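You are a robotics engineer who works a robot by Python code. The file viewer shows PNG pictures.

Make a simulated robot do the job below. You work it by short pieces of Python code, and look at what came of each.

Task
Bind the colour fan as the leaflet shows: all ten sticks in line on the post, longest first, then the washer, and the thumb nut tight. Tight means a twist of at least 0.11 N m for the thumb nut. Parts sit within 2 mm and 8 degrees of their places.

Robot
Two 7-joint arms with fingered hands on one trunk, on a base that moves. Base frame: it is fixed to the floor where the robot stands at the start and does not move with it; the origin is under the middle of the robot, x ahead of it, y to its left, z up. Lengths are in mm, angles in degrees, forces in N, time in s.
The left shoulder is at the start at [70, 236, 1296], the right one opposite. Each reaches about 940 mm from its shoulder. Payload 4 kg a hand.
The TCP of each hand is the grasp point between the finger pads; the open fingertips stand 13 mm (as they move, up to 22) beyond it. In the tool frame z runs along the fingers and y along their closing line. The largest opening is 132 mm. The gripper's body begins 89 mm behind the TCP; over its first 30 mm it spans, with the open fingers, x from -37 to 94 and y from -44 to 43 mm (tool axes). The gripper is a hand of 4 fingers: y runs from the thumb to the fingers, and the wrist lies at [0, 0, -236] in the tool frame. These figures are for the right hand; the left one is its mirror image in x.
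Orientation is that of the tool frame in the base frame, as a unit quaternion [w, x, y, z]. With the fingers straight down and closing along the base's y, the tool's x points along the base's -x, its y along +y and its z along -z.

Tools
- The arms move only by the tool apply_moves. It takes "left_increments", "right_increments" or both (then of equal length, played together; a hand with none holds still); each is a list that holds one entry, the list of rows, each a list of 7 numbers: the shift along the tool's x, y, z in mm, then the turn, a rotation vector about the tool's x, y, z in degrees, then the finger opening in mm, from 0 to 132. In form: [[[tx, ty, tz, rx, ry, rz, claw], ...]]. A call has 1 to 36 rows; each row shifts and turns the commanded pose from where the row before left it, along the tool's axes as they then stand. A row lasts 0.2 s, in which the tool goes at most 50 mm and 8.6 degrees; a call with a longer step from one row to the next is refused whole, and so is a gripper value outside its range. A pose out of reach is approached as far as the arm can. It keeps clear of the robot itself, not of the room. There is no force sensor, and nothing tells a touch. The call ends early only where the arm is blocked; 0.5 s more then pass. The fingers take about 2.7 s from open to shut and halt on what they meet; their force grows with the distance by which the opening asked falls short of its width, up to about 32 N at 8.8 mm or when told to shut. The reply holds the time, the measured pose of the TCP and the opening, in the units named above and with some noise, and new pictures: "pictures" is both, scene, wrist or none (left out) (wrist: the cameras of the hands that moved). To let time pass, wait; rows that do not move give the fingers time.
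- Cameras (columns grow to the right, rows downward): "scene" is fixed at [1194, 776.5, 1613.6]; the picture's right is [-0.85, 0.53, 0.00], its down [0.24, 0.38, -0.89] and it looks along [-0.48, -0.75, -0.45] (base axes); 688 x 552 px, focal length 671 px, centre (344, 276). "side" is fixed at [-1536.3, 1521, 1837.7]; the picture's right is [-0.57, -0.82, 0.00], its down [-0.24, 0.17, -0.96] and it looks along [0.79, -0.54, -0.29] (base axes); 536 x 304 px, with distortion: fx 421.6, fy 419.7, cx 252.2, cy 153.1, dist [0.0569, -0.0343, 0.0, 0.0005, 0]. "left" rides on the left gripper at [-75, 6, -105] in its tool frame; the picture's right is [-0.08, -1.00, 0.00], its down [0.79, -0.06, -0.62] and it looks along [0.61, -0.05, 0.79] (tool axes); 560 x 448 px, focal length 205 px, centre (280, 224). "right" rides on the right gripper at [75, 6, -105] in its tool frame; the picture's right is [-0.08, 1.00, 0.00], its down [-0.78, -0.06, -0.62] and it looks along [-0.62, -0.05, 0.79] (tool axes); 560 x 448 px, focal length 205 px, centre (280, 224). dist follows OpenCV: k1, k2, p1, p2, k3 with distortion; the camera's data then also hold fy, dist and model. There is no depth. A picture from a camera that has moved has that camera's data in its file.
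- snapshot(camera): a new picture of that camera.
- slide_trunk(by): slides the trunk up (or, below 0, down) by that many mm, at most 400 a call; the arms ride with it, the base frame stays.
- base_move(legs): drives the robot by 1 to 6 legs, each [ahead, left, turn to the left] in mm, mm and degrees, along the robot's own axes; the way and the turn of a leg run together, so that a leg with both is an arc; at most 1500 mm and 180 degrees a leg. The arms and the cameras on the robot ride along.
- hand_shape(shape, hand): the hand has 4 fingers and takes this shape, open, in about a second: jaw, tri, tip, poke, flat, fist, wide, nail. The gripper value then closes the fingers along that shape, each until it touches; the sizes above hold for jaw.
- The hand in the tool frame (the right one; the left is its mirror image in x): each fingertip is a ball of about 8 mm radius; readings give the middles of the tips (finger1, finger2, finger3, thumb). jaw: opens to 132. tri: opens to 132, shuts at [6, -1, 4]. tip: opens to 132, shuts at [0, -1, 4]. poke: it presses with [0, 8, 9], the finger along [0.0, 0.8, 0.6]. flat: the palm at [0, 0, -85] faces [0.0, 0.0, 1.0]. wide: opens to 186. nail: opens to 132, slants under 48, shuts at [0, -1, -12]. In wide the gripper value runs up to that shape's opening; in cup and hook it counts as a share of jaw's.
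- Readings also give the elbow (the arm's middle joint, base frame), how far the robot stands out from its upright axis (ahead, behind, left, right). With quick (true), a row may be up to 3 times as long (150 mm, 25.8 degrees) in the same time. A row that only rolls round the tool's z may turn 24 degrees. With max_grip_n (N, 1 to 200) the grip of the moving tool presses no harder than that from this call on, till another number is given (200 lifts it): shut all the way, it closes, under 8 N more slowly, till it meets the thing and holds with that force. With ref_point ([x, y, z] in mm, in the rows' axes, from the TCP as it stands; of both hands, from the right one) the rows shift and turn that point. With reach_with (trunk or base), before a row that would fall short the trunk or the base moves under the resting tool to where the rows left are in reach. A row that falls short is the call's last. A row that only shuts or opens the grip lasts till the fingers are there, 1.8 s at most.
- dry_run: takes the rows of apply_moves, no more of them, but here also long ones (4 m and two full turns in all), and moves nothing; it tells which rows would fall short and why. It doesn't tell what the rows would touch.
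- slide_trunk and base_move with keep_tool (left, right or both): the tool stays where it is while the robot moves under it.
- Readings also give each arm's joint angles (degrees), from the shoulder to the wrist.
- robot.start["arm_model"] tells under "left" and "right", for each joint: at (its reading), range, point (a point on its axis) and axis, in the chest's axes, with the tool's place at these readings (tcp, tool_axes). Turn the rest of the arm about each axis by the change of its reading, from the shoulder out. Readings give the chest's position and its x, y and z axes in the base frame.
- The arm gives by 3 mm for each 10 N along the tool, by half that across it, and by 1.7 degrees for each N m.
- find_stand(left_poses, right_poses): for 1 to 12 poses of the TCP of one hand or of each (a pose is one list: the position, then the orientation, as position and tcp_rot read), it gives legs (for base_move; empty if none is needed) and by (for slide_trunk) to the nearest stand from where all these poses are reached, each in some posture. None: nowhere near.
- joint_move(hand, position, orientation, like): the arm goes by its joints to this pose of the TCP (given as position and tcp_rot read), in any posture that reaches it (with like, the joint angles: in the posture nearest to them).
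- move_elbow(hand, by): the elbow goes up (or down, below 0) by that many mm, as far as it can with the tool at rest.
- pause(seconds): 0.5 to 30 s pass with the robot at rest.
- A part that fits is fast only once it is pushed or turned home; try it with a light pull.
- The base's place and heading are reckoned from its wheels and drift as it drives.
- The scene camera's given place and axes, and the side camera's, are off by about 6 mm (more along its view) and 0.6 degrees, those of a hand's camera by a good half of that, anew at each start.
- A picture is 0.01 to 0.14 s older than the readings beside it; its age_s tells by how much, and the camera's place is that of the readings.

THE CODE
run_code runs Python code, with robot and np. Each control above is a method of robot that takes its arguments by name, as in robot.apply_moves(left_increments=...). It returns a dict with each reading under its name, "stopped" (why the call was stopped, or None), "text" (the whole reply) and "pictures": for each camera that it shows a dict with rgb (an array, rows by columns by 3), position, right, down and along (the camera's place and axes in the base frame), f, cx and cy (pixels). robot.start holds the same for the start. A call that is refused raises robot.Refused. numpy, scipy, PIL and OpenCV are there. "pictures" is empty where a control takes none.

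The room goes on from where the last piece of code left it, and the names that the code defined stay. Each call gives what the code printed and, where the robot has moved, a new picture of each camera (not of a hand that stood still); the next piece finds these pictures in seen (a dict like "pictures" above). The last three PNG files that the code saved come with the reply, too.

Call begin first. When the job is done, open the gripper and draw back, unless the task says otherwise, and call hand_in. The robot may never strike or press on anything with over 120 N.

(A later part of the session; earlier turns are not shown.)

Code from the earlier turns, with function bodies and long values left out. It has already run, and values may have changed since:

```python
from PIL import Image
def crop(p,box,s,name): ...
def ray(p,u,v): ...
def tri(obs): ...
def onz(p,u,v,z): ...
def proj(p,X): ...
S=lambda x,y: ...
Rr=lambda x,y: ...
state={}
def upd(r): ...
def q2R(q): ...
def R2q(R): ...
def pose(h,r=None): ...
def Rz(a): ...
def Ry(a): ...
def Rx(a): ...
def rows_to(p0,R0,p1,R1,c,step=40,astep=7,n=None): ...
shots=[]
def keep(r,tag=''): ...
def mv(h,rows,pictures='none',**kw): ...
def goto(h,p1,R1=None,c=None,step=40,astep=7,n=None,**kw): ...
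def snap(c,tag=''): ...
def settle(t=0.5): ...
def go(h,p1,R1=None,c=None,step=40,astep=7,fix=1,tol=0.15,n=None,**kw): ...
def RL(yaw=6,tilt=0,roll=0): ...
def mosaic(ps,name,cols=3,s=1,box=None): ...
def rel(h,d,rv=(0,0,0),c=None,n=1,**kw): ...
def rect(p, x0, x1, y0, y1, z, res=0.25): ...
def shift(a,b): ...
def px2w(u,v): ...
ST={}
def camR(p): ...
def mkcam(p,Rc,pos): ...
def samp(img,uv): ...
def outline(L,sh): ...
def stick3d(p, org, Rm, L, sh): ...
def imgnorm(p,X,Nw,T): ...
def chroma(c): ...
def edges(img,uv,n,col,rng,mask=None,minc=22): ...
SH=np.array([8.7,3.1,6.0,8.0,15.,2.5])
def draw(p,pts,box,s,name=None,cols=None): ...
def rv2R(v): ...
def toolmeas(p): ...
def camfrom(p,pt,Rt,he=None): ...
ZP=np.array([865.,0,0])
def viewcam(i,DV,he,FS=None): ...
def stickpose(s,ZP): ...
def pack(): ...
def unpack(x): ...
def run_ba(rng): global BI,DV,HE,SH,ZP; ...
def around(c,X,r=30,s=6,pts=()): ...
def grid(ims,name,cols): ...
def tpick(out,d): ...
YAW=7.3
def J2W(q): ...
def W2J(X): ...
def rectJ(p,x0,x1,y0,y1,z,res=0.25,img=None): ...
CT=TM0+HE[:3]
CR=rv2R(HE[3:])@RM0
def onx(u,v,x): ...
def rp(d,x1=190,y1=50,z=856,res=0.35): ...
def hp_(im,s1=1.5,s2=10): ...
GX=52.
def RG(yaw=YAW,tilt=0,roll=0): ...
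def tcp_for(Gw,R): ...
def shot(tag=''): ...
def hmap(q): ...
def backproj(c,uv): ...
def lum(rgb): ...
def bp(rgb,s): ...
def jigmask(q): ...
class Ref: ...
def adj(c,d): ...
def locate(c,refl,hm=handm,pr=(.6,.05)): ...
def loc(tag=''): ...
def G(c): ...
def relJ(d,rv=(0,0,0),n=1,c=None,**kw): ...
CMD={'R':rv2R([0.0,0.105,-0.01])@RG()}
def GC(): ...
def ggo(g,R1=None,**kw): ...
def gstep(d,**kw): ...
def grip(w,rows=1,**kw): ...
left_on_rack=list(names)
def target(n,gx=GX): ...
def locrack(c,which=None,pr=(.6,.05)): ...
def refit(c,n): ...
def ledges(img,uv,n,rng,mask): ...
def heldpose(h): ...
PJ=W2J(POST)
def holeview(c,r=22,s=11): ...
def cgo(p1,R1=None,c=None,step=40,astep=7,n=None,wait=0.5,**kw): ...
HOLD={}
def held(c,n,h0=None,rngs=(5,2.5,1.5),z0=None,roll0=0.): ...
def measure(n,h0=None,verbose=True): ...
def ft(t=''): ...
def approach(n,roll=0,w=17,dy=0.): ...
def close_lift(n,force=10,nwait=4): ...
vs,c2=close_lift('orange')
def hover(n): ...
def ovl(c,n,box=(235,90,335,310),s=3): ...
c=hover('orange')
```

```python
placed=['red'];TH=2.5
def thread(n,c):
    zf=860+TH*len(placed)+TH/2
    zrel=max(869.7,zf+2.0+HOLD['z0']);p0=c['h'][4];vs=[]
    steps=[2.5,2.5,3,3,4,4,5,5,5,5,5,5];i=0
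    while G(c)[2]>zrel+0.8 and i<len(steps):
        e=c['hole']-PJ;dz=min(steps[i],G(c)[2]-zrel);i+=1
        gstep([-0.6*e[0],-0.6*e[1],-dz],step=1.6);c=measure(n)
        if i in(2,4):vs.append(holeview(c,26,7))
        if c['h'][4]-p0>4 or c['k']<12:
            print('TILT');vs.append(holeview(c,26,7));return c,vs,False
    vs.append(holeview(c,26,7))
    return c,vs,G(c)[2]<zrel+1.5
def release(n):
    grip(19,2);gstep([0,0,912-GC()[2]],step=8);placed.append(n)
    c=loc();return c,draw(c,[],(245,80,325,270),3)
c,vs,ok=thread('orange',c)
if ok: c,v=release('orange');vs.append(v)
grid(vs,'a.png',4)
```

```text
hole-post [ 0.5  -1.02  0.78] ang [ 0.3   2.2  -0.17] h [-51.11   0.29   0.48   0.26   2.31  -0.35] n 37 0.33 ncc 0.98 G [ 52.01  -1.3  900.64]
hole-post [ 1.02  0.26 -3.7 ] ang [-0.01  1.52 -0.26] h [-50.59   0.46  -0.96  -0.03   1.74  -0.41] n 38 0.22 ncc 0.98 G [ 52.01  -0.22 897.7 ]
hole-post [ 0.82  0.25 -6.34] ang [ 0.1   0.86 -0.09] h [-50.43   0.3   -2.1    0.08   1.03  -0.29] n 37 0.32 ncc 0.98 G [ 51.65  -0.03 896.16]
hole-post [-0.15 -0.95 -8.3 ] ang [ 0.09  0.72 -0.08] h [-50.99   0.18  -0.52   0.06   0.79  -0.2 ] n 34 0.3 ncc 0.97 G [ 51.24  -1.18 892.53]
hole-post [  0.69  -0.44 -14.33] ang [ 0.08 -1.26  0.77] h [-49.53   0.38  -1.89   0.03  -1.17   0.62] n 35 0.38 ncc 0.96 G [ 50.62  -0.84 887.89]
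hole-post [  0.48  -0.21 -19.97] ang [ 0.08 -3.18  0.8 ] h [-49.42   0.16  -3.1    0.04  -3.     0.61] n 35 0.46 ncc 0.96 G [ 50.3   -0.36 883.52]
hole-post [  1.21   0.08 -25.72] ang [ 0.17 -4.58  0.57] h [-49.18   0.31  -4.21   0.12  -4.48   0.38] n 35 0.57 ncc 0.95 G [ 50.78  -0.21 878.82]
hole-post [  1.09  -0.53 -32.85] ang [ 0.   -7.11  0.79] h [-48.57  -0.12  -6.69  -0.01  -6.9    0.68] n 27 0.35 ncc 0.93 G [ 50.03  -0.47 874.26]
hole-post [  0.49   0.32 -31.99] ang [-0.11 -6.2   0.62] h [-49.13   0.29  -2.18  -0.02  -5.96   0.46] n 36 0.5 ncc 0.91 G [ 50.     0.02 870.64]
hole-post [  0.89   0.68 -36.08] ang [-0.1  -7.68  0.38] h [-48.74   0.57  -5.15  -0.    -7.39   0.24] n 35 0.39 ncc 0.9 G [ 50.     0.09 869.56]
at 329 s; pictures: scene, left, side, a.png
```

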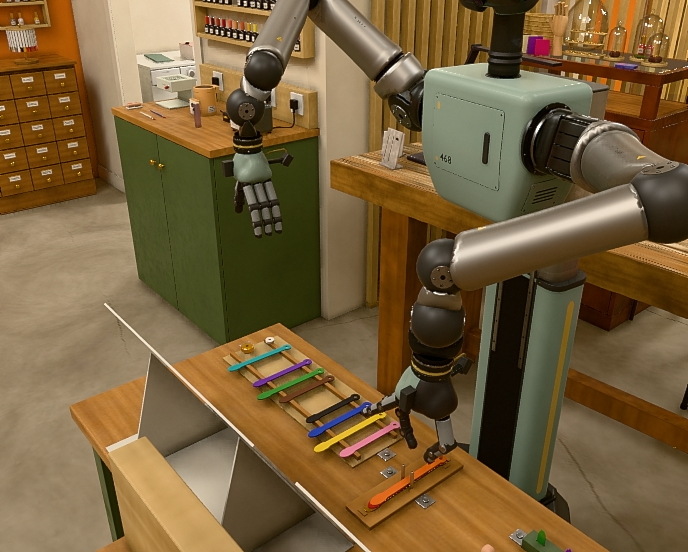

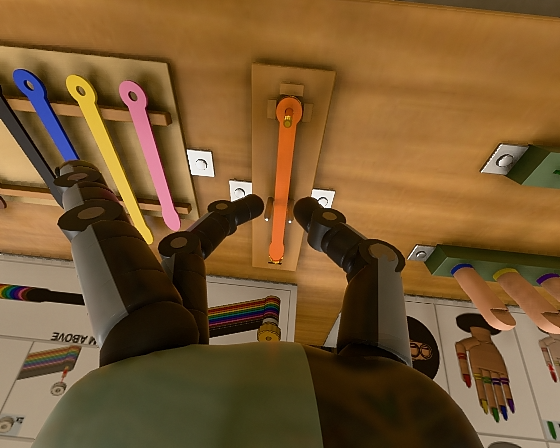

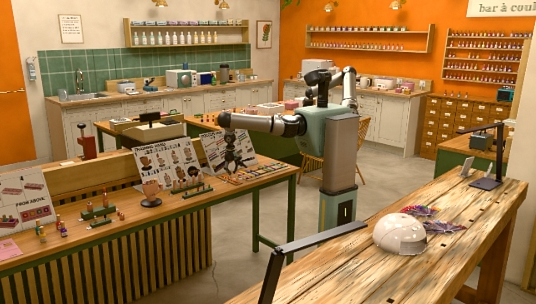

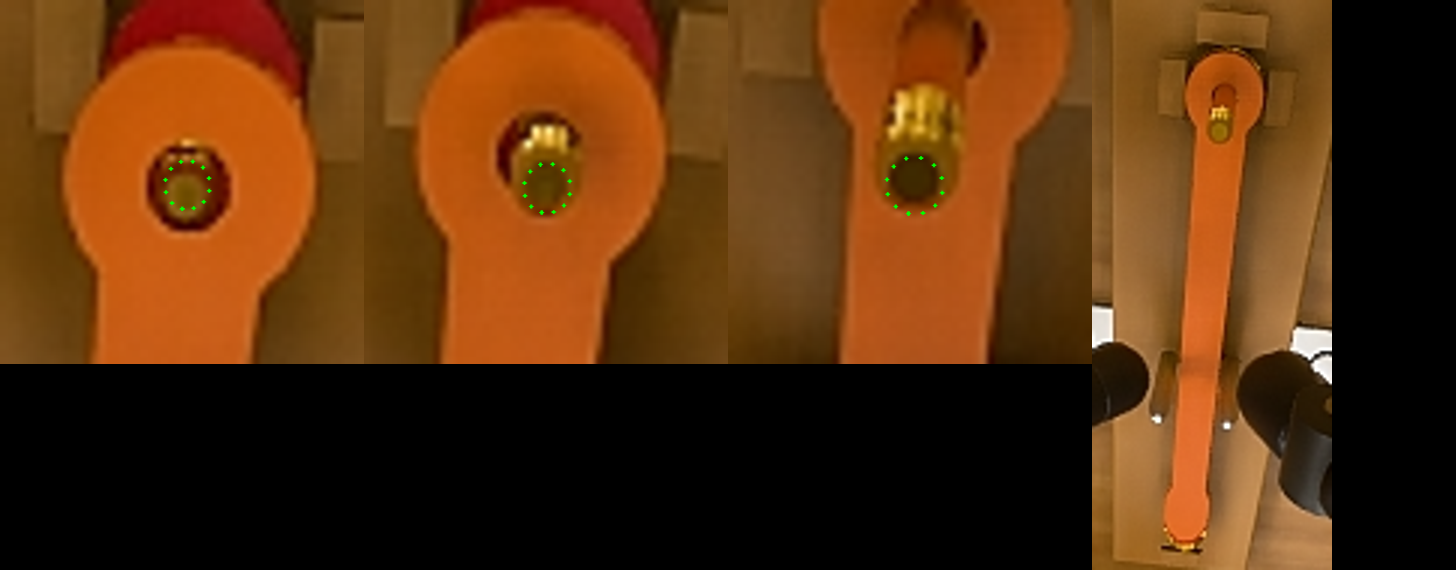

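```python
ss=shots[-12:]
grid([draw(k,[],(245,90,325,310),3.2) for k in ss[0:12:2]],'a.png',6)
sc=robot.snapshot(camera='scene')['pictures']['scene'];crop(sc,(350,430,470,530),8,'b.png')
```

```text
at 329 s; pictures: a.png, b.png
```

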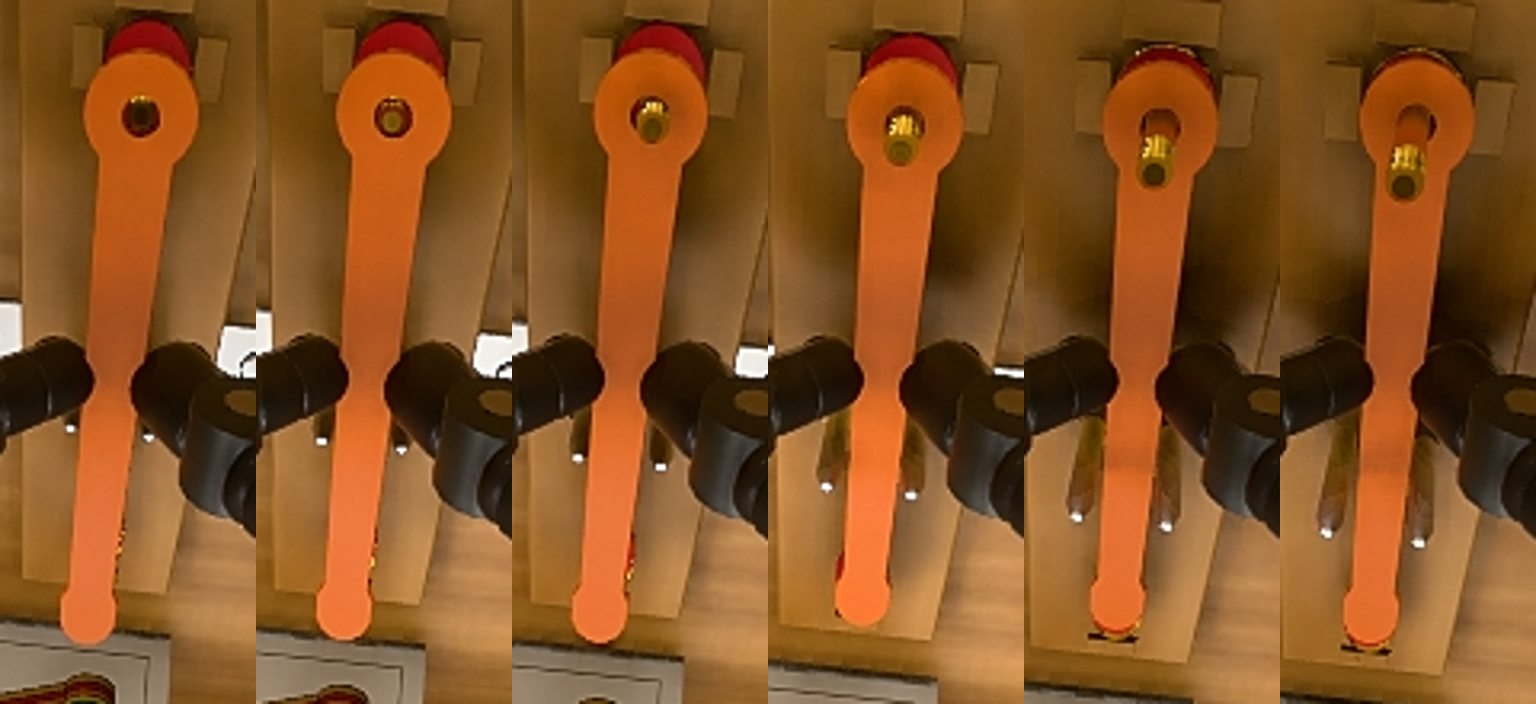

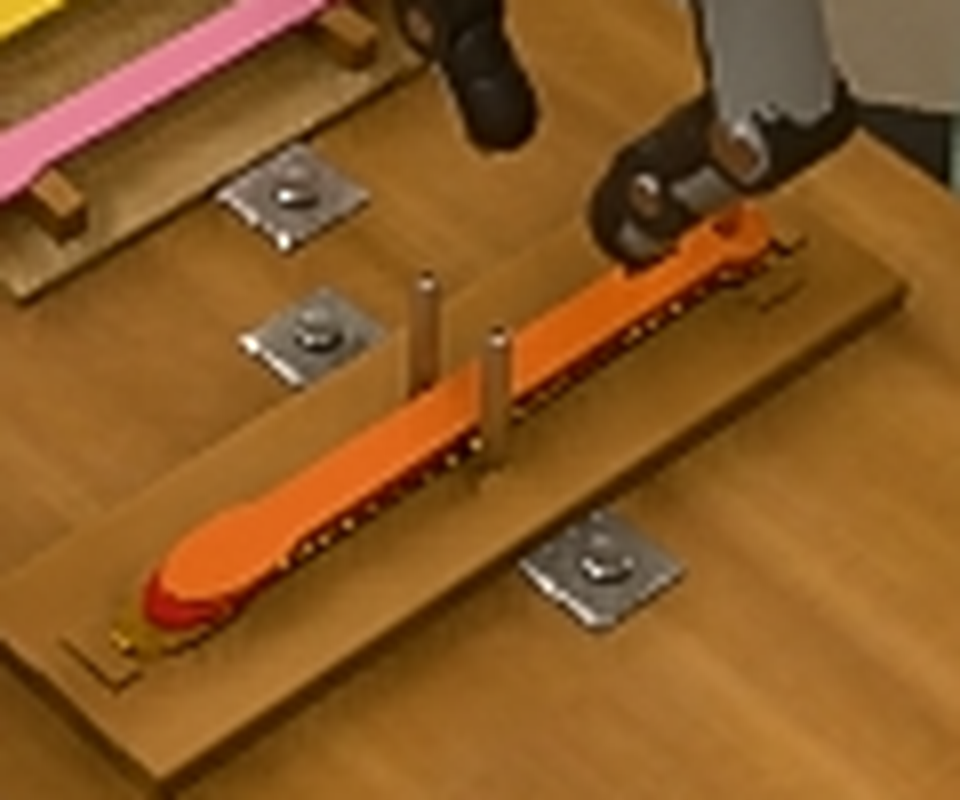

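```python
def tipv(c,n,h):
    org,Rm=heldpose(h);L=ST[n][3];tc=mkcam(c,CR,CT)
    s=np.arange(L-22,L+30,0.25);uv=proj(tc,org+s[:,None]*Rm[:,0]);C=samp(c['rgb'],uv)
    D=np.linalg.norm(C-np.median(C[:16],0),axis=1);k=np.argmax(D>32) if (D>32).any() else len(s)-1
    return uv[k,1]
def track(n,h,verbose=True):
    c=loc();org,Rm=heldpose(h);c['h']=h;c['hole']=W2J(c['pt']+c['Rt']@org);c['tv']=tipv(c,n,h)
    if verbose:print('  hole-post',c['hole']-PJ,'tip',round(c['tv'],1),'ncc',round(c['ncc'],2))
    return c
def hover(n):
    gstep([0,0,921-GC()[2]],step=12)
    h=HOLD['h'];R=RG(YAW-h[5])
    ggo([PJ[0]-h[0],PJ[1]-h[1],921],R,step=30);gstep([0,0,-8],step=4)
    c=measure(n);h=c['h']
    if abs(c['ang'][2])>0.35:
        a=c['ang'][2];ggo(GC()+[0,-GX*np.radians(a),0],Rz(-a)@CMD['R']);c=measure(n);h=c['h']
    for z in (7,3.6):
        e=c['hole']-PJ;gstep([-0.8*e[0],-0.8*e[1],z-e[2]],step=1.5);c=track(n,h)
    for i in range(4):
        e=c['hole']-PJ
        if np.hypot(e[0],e[1])<0.55:break
        gstep([-0.6*e[0],-0.6*e[1],0]);c=track(n,h)
    return c
def thread(n,c):
    zf=860+TH*len(placed)+TH/2;h=c['h'];t0=c['tv']
    zrel=max(869.7,zf+2.0+HOLD['z0']);vs=[]
    steps=[2.5,2.5,3,3,4,4,5,5,5,5,5,5];i=0
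    while G(c)[2]>zrel+0.8 and i<len(steps):
        e=c['hole']-PJ;dz=min(steps[i],G(c)[2]-zrel);i+=1
        gstep([-0.5*e[0],-0.5*e[1],-dz],step=1.6);c=track(n,h)
        if i in(2,4):vs.append(holeview(c,26,6))
        if t0-c['tv']>8 and i<=5:
            print('TILT');vs.append(holeview(c,26,6));return c,vs,False
    vs.append(draw(c,[],(245,90,325,310),3))
    return c,vs,G(c)[2]<zrel+1.5
def pick(n,**kw):
    c=approach(n,**kw);e=G(c)-HOLD['tg']
    if not(-0.7<e[2]<1.45 and abs(e[1])<1.8): print('NOT CLOSING',e);return [draw(c,[],(130,80,370,320),3)],False
    vs,c2=close_lift(n);h=HOLD['h']
    return vs,abs(h[3])<4 and abs(h[4])<5 and state['left_gripper_width']>6.8
vs,ok=pick('yellow',w=16.5,dy=0.2);print(ok);grid(vs,'a.png',2)
if ok:
    c=hover('yellow');grid([holeview(c),ovl(c,'yellow')],'b.png',2)
```

```text
yellow refit [ 0.19 -0.94  0.28] 36 G-GC [ 0.3  -1.87  0.93] 217 0.3 w 15.4
 at [ 0.09  1.93 10.13]
 at [-0.94  0.12  5.13]
 at [ 0.74 -0.51  0.67]
took 2.8000000000000114 width 7.8 z0 0.6669552509335972 [-53.31   0.35   2.03   0.15   0.99   0.28] [-52.59   0.32   0.49  -0.12   1.26   0.13]
True
hole-post [-1.12 -0.99 13.49] ang [0.25 1.45 0.24] h [-51.97   0.31   0.5    0.14   1.67   0.52] n 40 0.29 ncc 0.97 G [ 51.25  -1.71 913.44]
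  hole-post [1.88 0.68 7.19] tip 288.2 ncc 0.98
  hole-post [0.61 0.59 3.25] tip 288.4 ncc 0.97
  hole-post [-0.29  0.02  3.25] tip 288.4 ncc 0.97
at 351 s; pictures: scene, left, side, a.png, b.png
```

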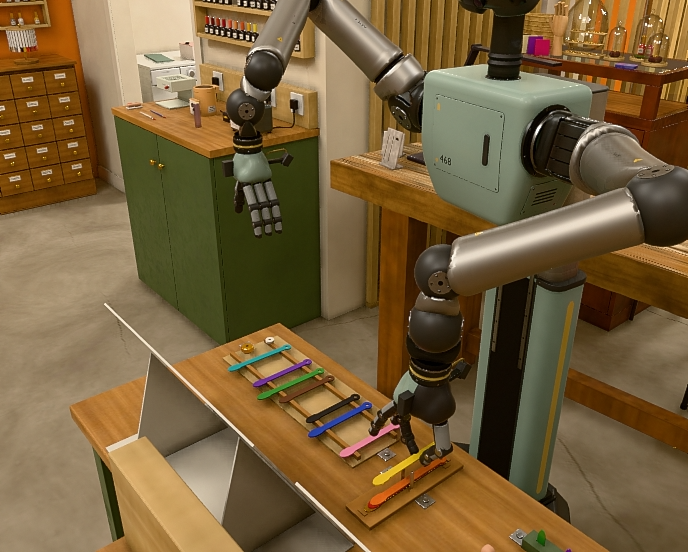

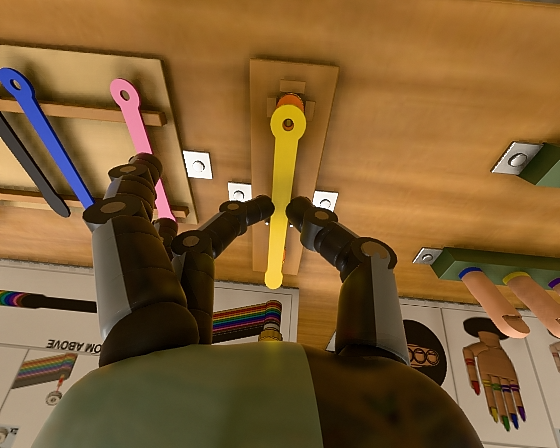

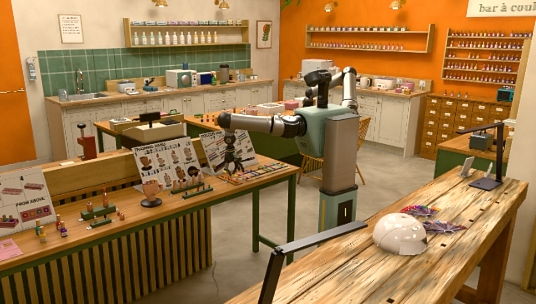

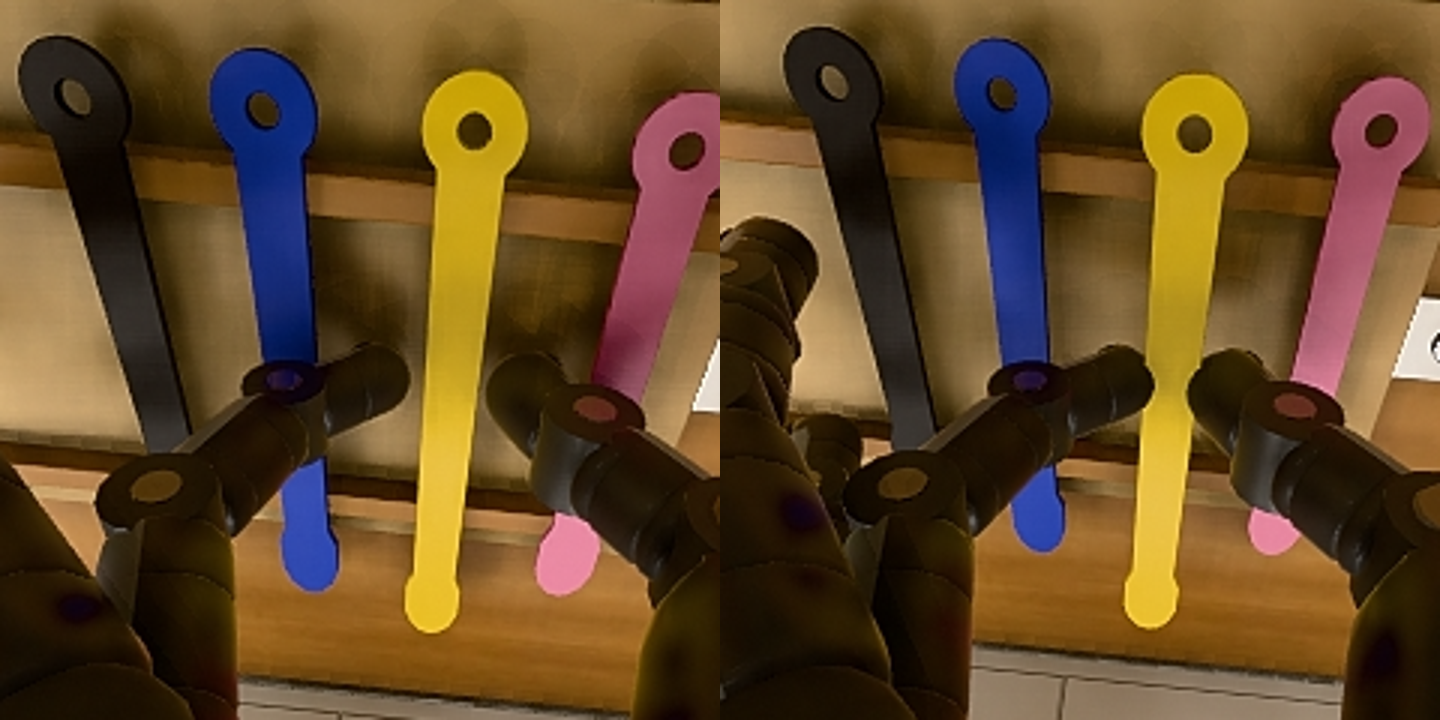

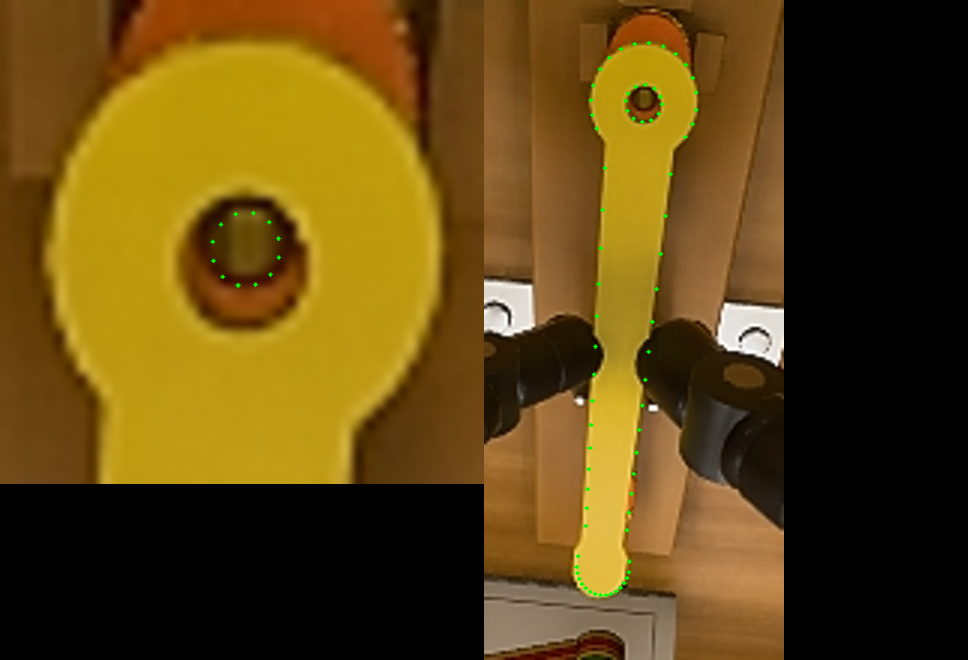

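```python
c,vs,ok=thread('yellow',c)
if ok: c,v=release('yellow');vs.append(v)
grid(vs,'a.png',4)
```

```text
hole-post [0.26 0.12 1.55] tip 288.2 ncc 0.98
  hole-post [ 0.29 -0.23 -0.8 ] tip 288.1 ncc 0.97
  hole-post [ 0.55 -0.61 -3.37] tip 288.1 ncc 0.97
  hole-post [ 0.38  0.65 -6.59] tip 288.2 ncc 0.97
  hole-post [ -1.02   0.41 -11.02] tip 285.1 ncc 0.97
  hole-post [  0.53  -0.35 -14.74] tip 287.4 ncc 0.96
  hole-post [  0.47  -0.18 -19.27] tip 290.1 ncc 0.95
  hole-post [ -0.62  -0.1  -24.52] tip 285.4 ncc 0.93
  hole-post [ -0.57  -0.16 -29.02] tip 289.1 ncc 0.92
  hole-post [  0.52   0.13 -29.93] tip 289.2 ncc 0.91
at 369 s; pictures: scene, left, side, a.png
```

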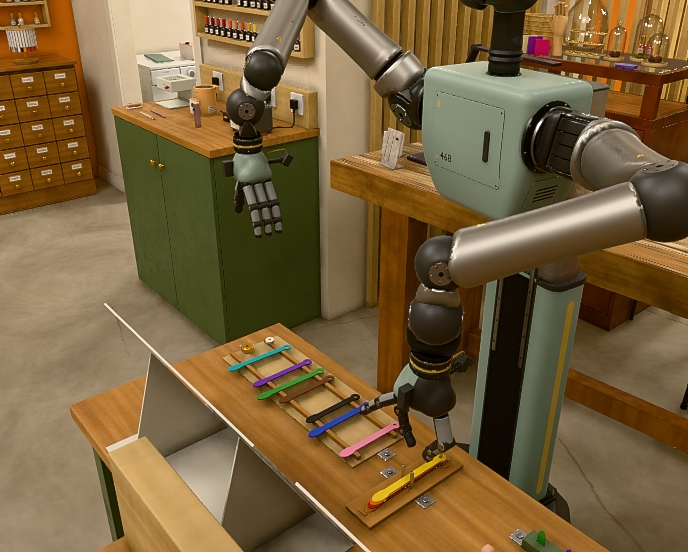

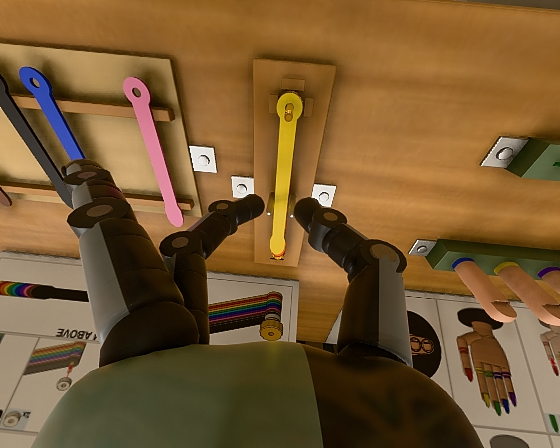

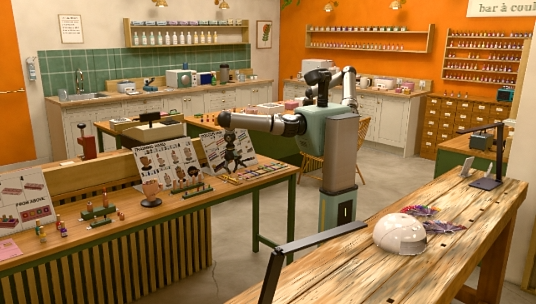

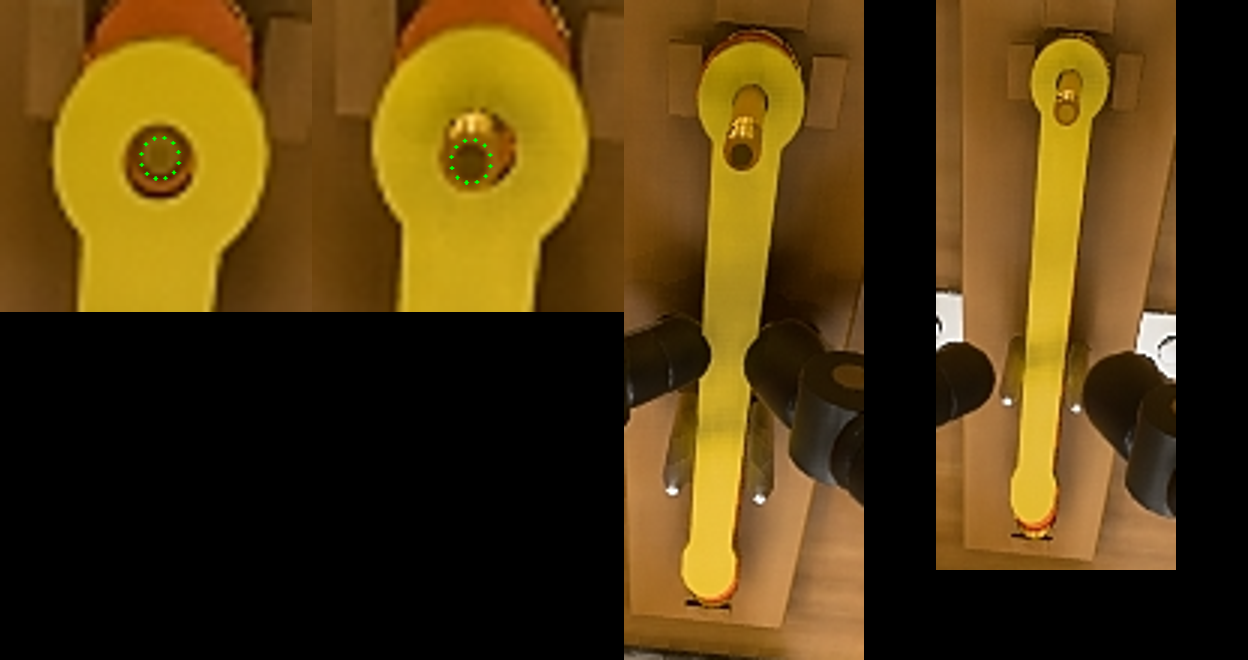

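```python
def ease(n,dy0,push,w=16.5):
    tg,yaw=target(n)
    if GC()[2]<915:gstep([0,0,918-GC()[2]],step=15)
    ggo([tg[0],tg[1],918],RG(yaw),c=w+6);ggo([tg[0],tg[1],886],step=12,c=w)
    c=locrack(shot());s,k=refit(c,n);print(n,'refit',(s-ST[n])[:3],k);ST[n]=s;tg,yaw=target(n)
    for z in (11,7,3.5):
        gstep(tg+[0,dy0,z]-G(c),step=2);c=locrack(shot());print(' at',G(c)-tg)
    v1=draw(c,[],(180,80,400,320),3)
    gstep([0,tg[1]+dy0+push-G(c)[1],0],step=1);gstep([0,-np.sign(push)*1.5,0]);gstep([0,0,12],step=4)
    c=locrack(shot(),[m for m in left_on_rack if m!=n])
    for m in left_on_rack:
        s,k=refit(c,m);print(m,(s-ST[m])[:3],k)
        if m==n:ST[n]=s;s,k=refit(c,m);print(m,(s-ST[m])[:3],k);ST[n]=s
    return [v1,draw(c,[proj(c,stick3d(c,*stickpose(ST[n],ZP),ST[n][3],SH)[0])],(180,80,400,320),3)]
print(target('green'),target('brown'),target('purple'))
grid(ease('green',-1.2,-4.3),'a.png',2)
print(target('green'))
```

```text
(array([  53.09, -319.78,  865.39]), np.float64(6.309646962147689)) (array([  52.86, -287.73,  865.43]), np.float64(7.395971516050104)) (array([  53.05, -359.63,  865.34]), np.float64(7.3146427315339375))
green refit [-0.03 -0.04 -0.13] 53
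 at [ 2.13 -1.65  8.38]
 at [-0.36 -1.47  7.1 ]
 at [ 0.02 -0.67  2.7 ]
pink [ 0.59 -2.96  1.75] 22
blue [ 0.18 -0.27  0.07] 49
black [ 0.04  0.12 -0.14] 53
brown [0.78 0.74 0.27] 11
green [ 1.22 -7.02  2.62] 47
green [-0.08 -0.49  0.24] 53
purple [-0.01 -0.09  0.09] 48
teal [-0.05 -0.05  0.18] 24
(array([  53.22, -324.92,  865.38]), np.float64(9.045881419639871))
at 384 s; pictures: scene, left, side, a.png
```

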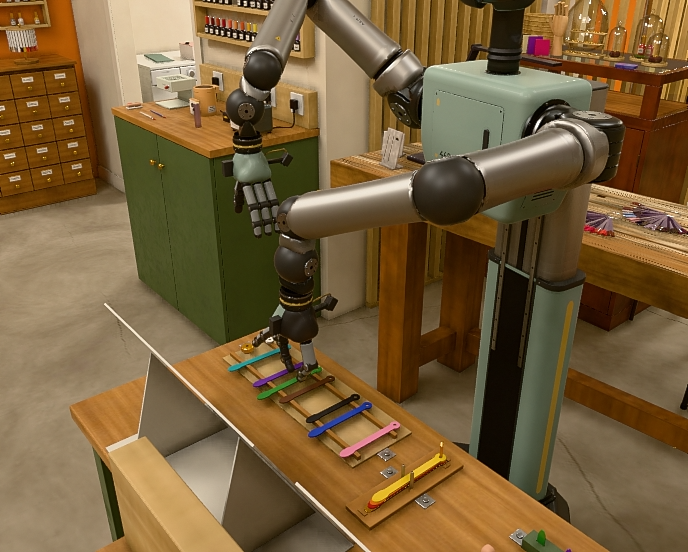

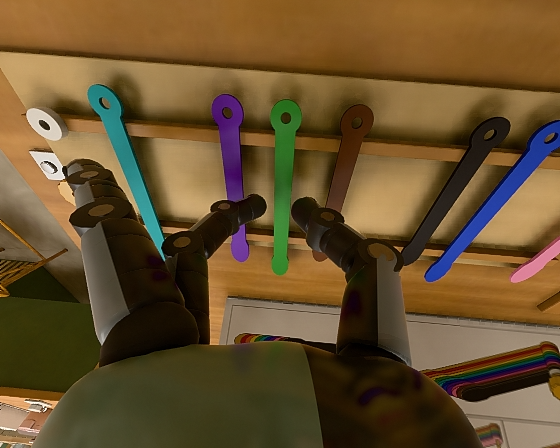

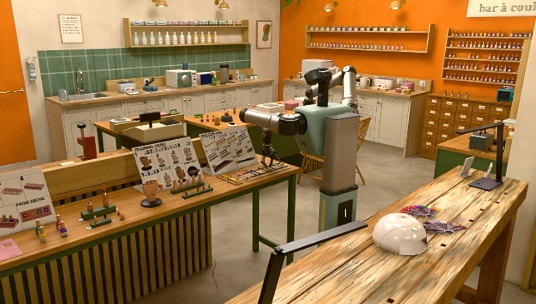

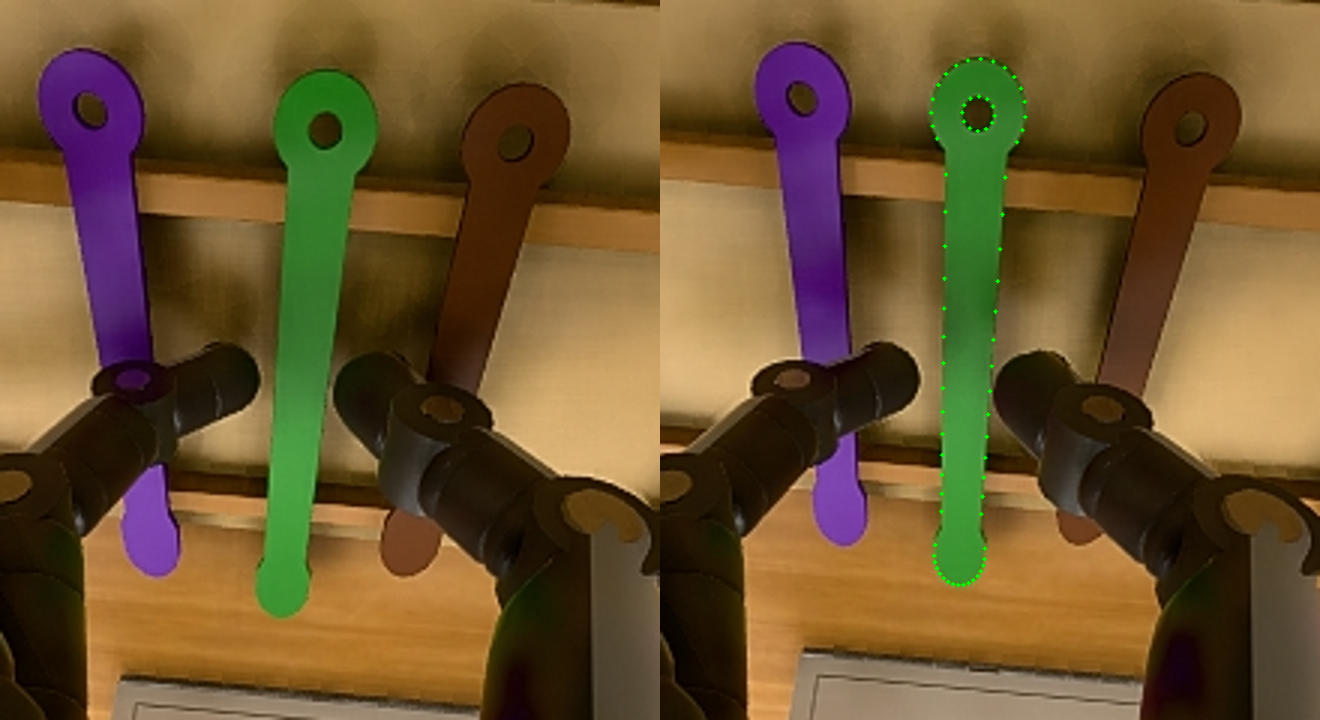

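```python
def hover(n):
    gstep([0,0,921-GC()[2]],step=12)
    h=HOLD['h'].copy();R=RG(YAW-h[5])
    ggo([PJ[0]-h[0],PJ[1]-h[1],921],R,step=30);gstep([0,0,-8],step=4)
    c=measure(n);h2=c['h'];h[:5]=h2[:5]
    if abs(h2[5]-h[5])>0.7:h[5]=h2[5]
    a=c['ang'][2]-h2[5]+h[5]
    if abs(a)>0.3:
        ggo(GC()+[0,-GX*np.radians(a),0],Rz(-a)@CMD['R']);c=track(n,h)
    for z in (7,3.6):
        e=c['hole']-PJ;gstep([-0.7*e[0],-0.7*e[1],z-e[2]],step=1.5);c=track(n,h)
    for i in range(4):
        e=c['hole']-PJ
        if np.hypot(e[0],e[1])<0.55:break
        gstep([-0.6*e[0],-0.6*e[1],0]);c=track(n,h)
    return c
def first_half(n,**kw):
    global c
    vs,ok=pick(n,**kw);print(ok)
    if ok:
        c=hover(n);vs+=[holeview(c,22,8),ovl(c,n)]
    ims=[np.pad(v,((0,720-v.shape[0]),(0,0),(0,0))) for v in vs];Image.fromarray(np.hstack(ims)).resize((int(sum(i.shape[1] for i in ims)*0.8),576),Image.LANCZOS).save('a.png')
    return ok
def second_half(n):
    global c
    c,vs,ok=thread(n,c)
    if ok: c,v=release(n);vs.append(v)
    grid(vs,'b.png',4);return ok
first_half('green',w=16.5,dy=0.6)
```

```text
green refit [-0.08  0.05 -0.03] 53 G-GC [-1.08  0.24  2.29] 273 0.2 w 18.9
 at [-0.86 -0.56 11.18]
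 at [0.34 1.57 4.78]
 at [0.87 0.17 0.96]
took 2.8000000000000114 width 9.9 z0 0.9642233467296819 [-53.32  -0.59   1.75  -0.3    1.08   0.5 ] [-53.11  -1.43   1.37  -0.11   1.34   0.26]
True
hole-post [ 0.01 -0.33 14.84] ang [ 0.16  1.1  -0.46] h [-52.66  -0.9   -0.03  -0.05   1.21   0.11] n 52 0.13 ncc 0.98 G [ 53.08  -0.1  915.21]
  hole-post [ 0.   -0.31 14.85] tip 285.0 ncc 0.98
  hole-post [0.14 1.1  7.42] tip 285.0 ncc 0.98
  hole-post [ 0.15 -0.82  3.38] tip 285.3 ncc 0.97
  hole-post [0.64 0.08 3.46] tip 285.2 ncc 0.98
  hole-post [-0.64 -0.34  3.4 ] tip 285.2 ncc 0.98
  hole-post [-0.28  0.67  3.37] tip 285.2 ncc 0.97
  hole-post [-0.3   0.64  3.33] tip 285.3 ncc 0.97
at 411 s; pictures: scene, left, side, a.png
```

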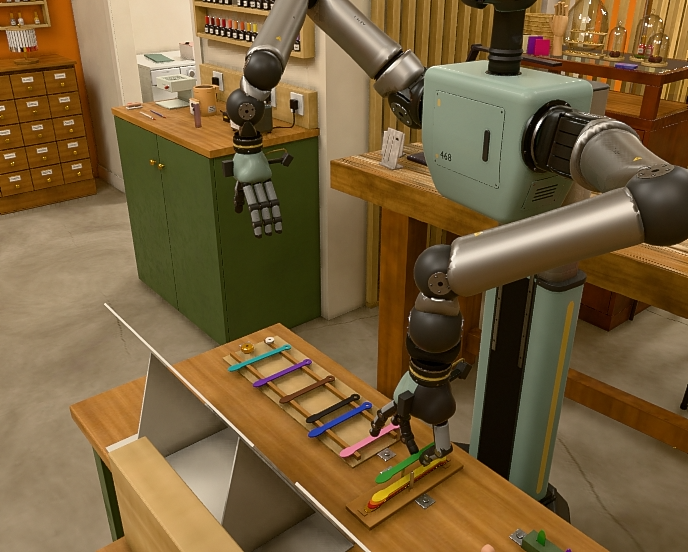

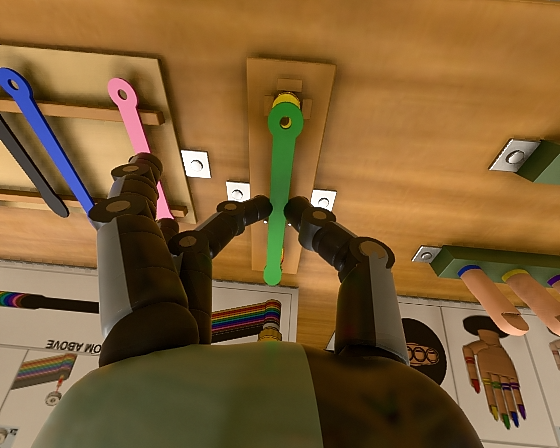

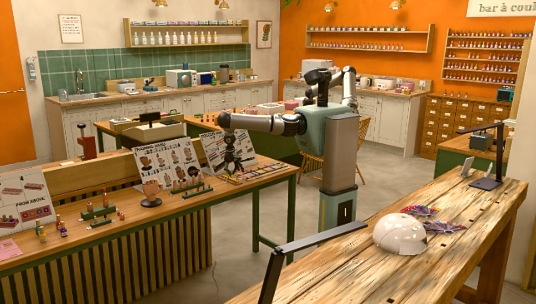

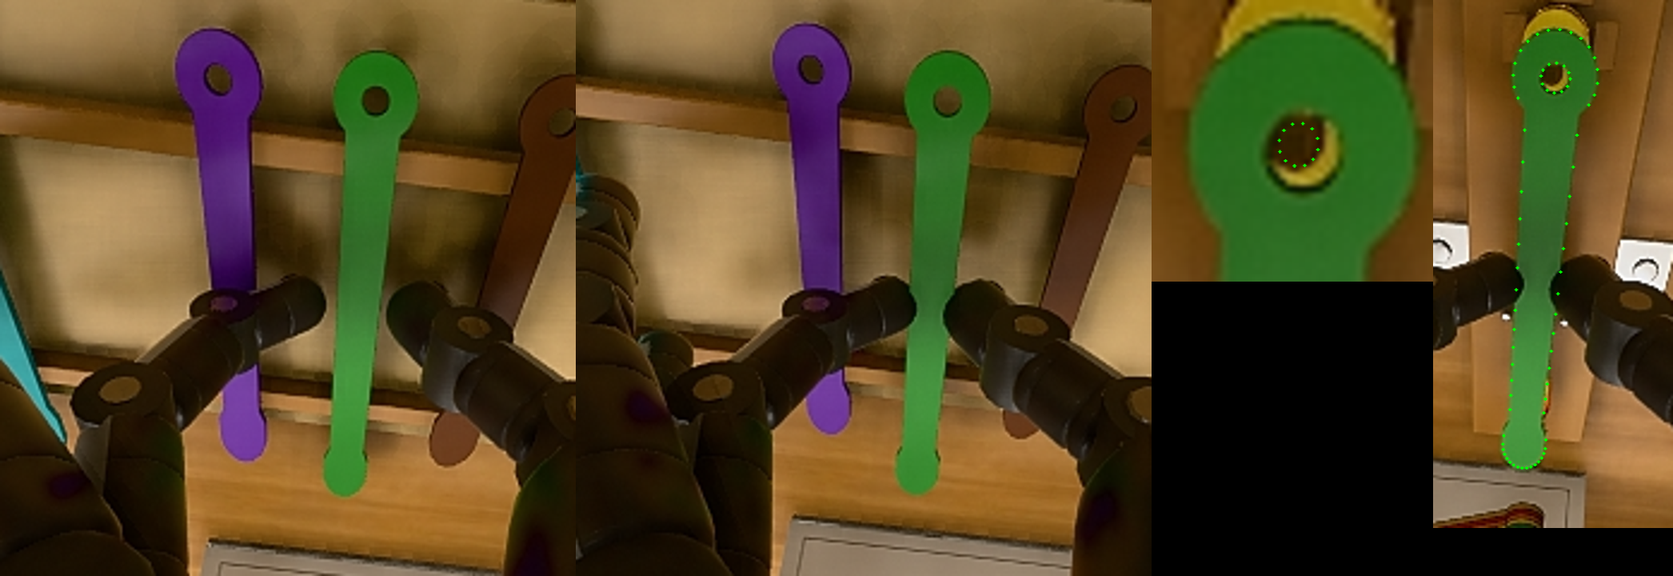

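```python
if second_half('green'): first_half('teal',w=17,dy=0.)
```

```text
hole-post [ 0.67 -0.3   0.35] tip 285.0 ncc 0.97
  hole-post [ 0.07 -0.01 -1.72] tip 285.2 ncc 0.97
  hole-post [ 0.27 -0.3  -5.21] tip 285.0 ncc 0.97
  hole-post [ 0.23  0.22 -8.34] tip 284.9 ncc 0.97
  hole-post [  0.25  -0.   -11.5 ] tip 285.0 ncc 0.96
  hole-post [ -0.45   0.19 -15.15] tip 284.7 ncc 0.95
  hole-post [ -0.04   0.1  -20.91] tip 285.9 ncc 0.94
  hole-post [  0.6    0.21 -25.37] tip 287.4 ncc 0.93
  hole-post [  0.62  -0.15 -28.76] tip 287.0 ncc 0.91
teal refit [-0.21 -0.01  0.04] 53 G-GC [0.1  0.33 1.18] 165 0.34 w 18.3
 at [-0.8  -0.25 12.04]
 at [-0.4  -1.74  4.55]
 at [-0.36 -0.47  1.13]
 at [-0.11  0.97  0.92]
took 2.8999999999999773 width 10.0 z0 0.9243883004024838 [-52.19  -1.     1.2   -0.23   1.17   0.12] [-51.93   0.31   2.03  -0.01   1.9   -0.25]
True
hole-post [ 1.39  0.9  14.57] ang [ 0.05  0.87 -0.13] h [-51.72   0.23   0.33   0.01   1.3   -0.16] n 51 0.09 ncc 0.98 G [ 53.51   0.54 914.88]
  hole-post [ 0.23 -0.62  7.14] tip 282.5 ncc 0.98
  hole-post [-2.18 -0.35  3.31] tip 282.1 ncc 0.98
  hole-post [-0.37  0.3   3.4 ] tip 282.1 ncc 0.98
at 456 s; pictures: scene, side, b.png, a.png
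```

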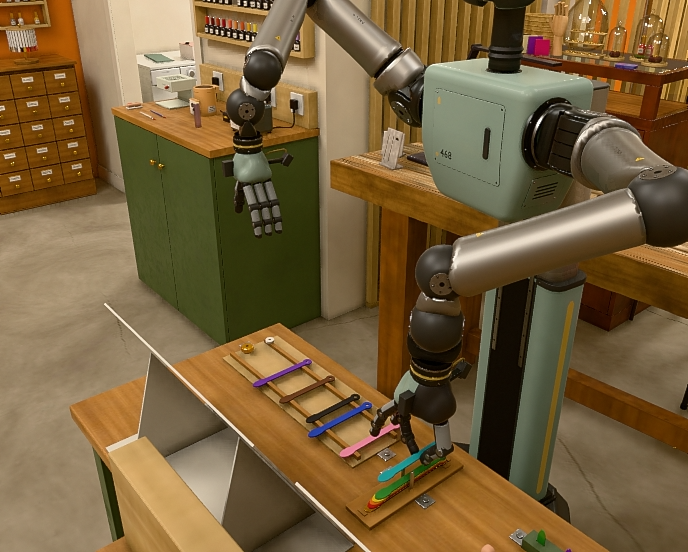

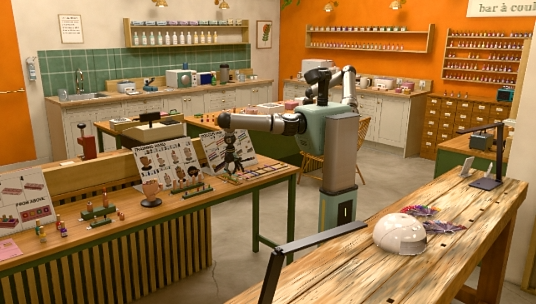

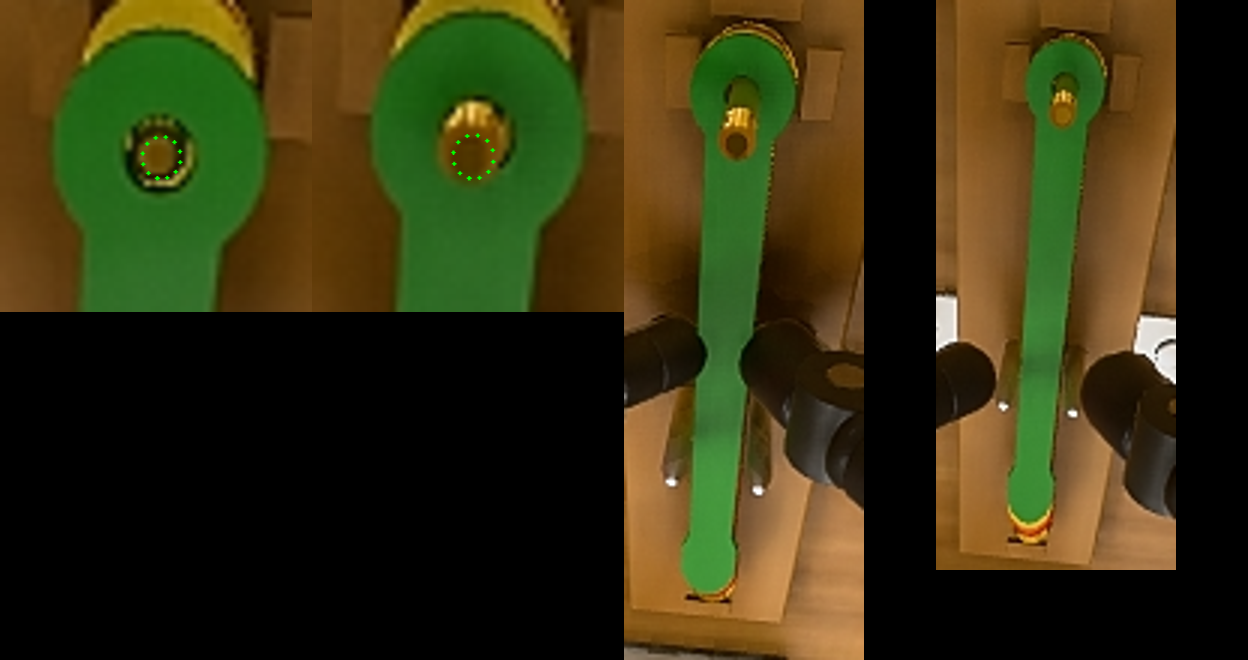

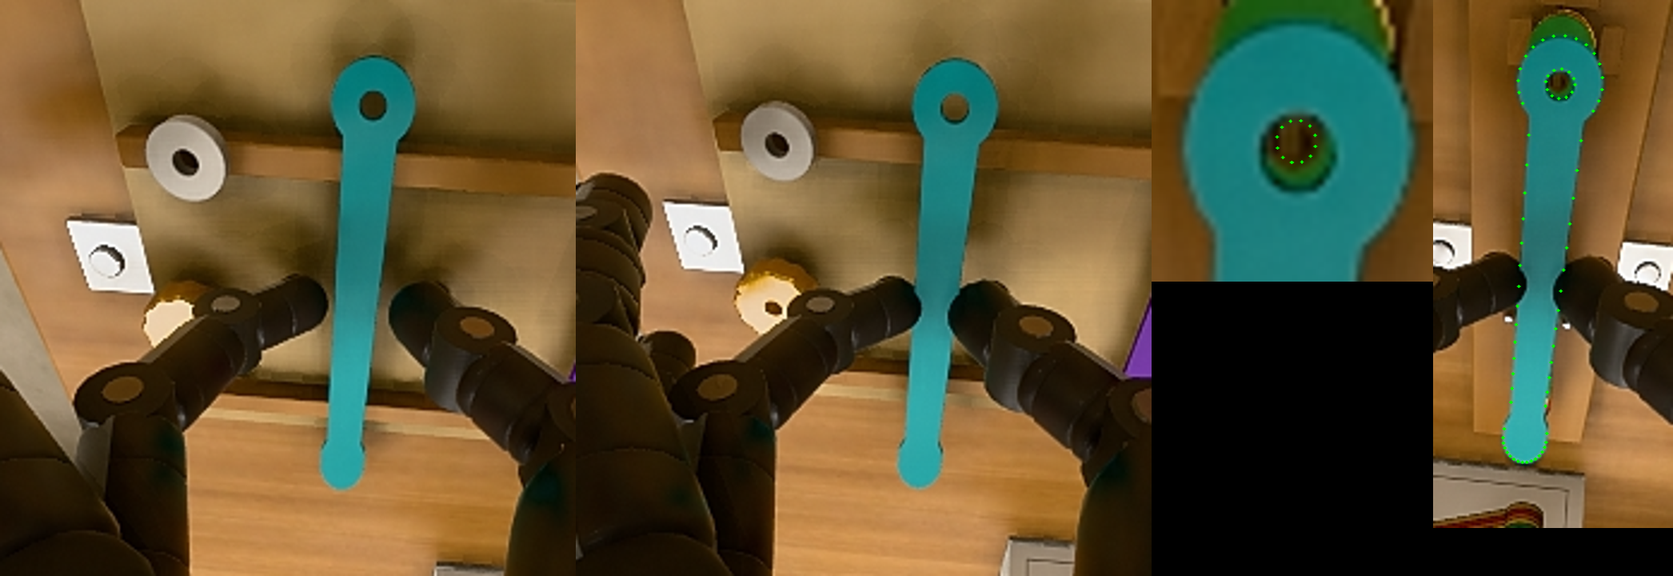

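```python
if second_half('teal'):
    print(target('blue'),target('black'))
    grid(ease('blue',1.0,4.0),'a.png',2);print(target('blue'))
```

```text
hole-post [ 0.39 -0.44  0.73] tip 282.0 ncc 0.98
  hole-post [-0.   -0.32 -1.73] tip 281.8 ncc 0.97
  hole-post [ 0.57  0.07 -4.51] tip 281.4 ncc 0.97
  hole-post [ 0.24 -0.2  -7.35] tip 281.7 ncc 0.97
  hole-post [ -0.04  -0.38 -11.22] tip 284.0 ncc 0.96
  hole-post [  0.29  -0.27 -15.04] tip 283.5 ncc 0.95
  hole-post [  0.19   0.89 -20.16] tip 280.9 ncc 0.94
  hole-post [  0.11  -0.3  -25.03] tip 282.0 ncc 0.93
  hole-post [ -0.23  -0.13 -25.91] tip 282.8 ncc 0.92
(array([  52.8 , -179.99,  865.56]), np.float64(7.346112573689941)) (array([  53.73, -212.47,  865.52]), np.float64(7.324741660093469))
blue refit [-0.22 -0.11 -0.01] 49
 at [ 0.05  0.65 10.57]
 at [0.14 0.66 8.1 ]
 at [-0.34  1.32  3.28]
pink [ 0.08  0.12 -0.16] 41
blue [-0.38  2.98 -0.77] 47
blue [-0.    0.01 -0.01] 47
black [-0.11 -0.1   0.  ] 43
brown [-0.1   0.43 -0.08] 17
purple [ 0.01 -0.12 -0.34] 13
(array([  52.56, -177.77,  865.57]), np.float64(6.559479016968407))
at 486 s; pictures: scene, left, side, b.png, a.png
```

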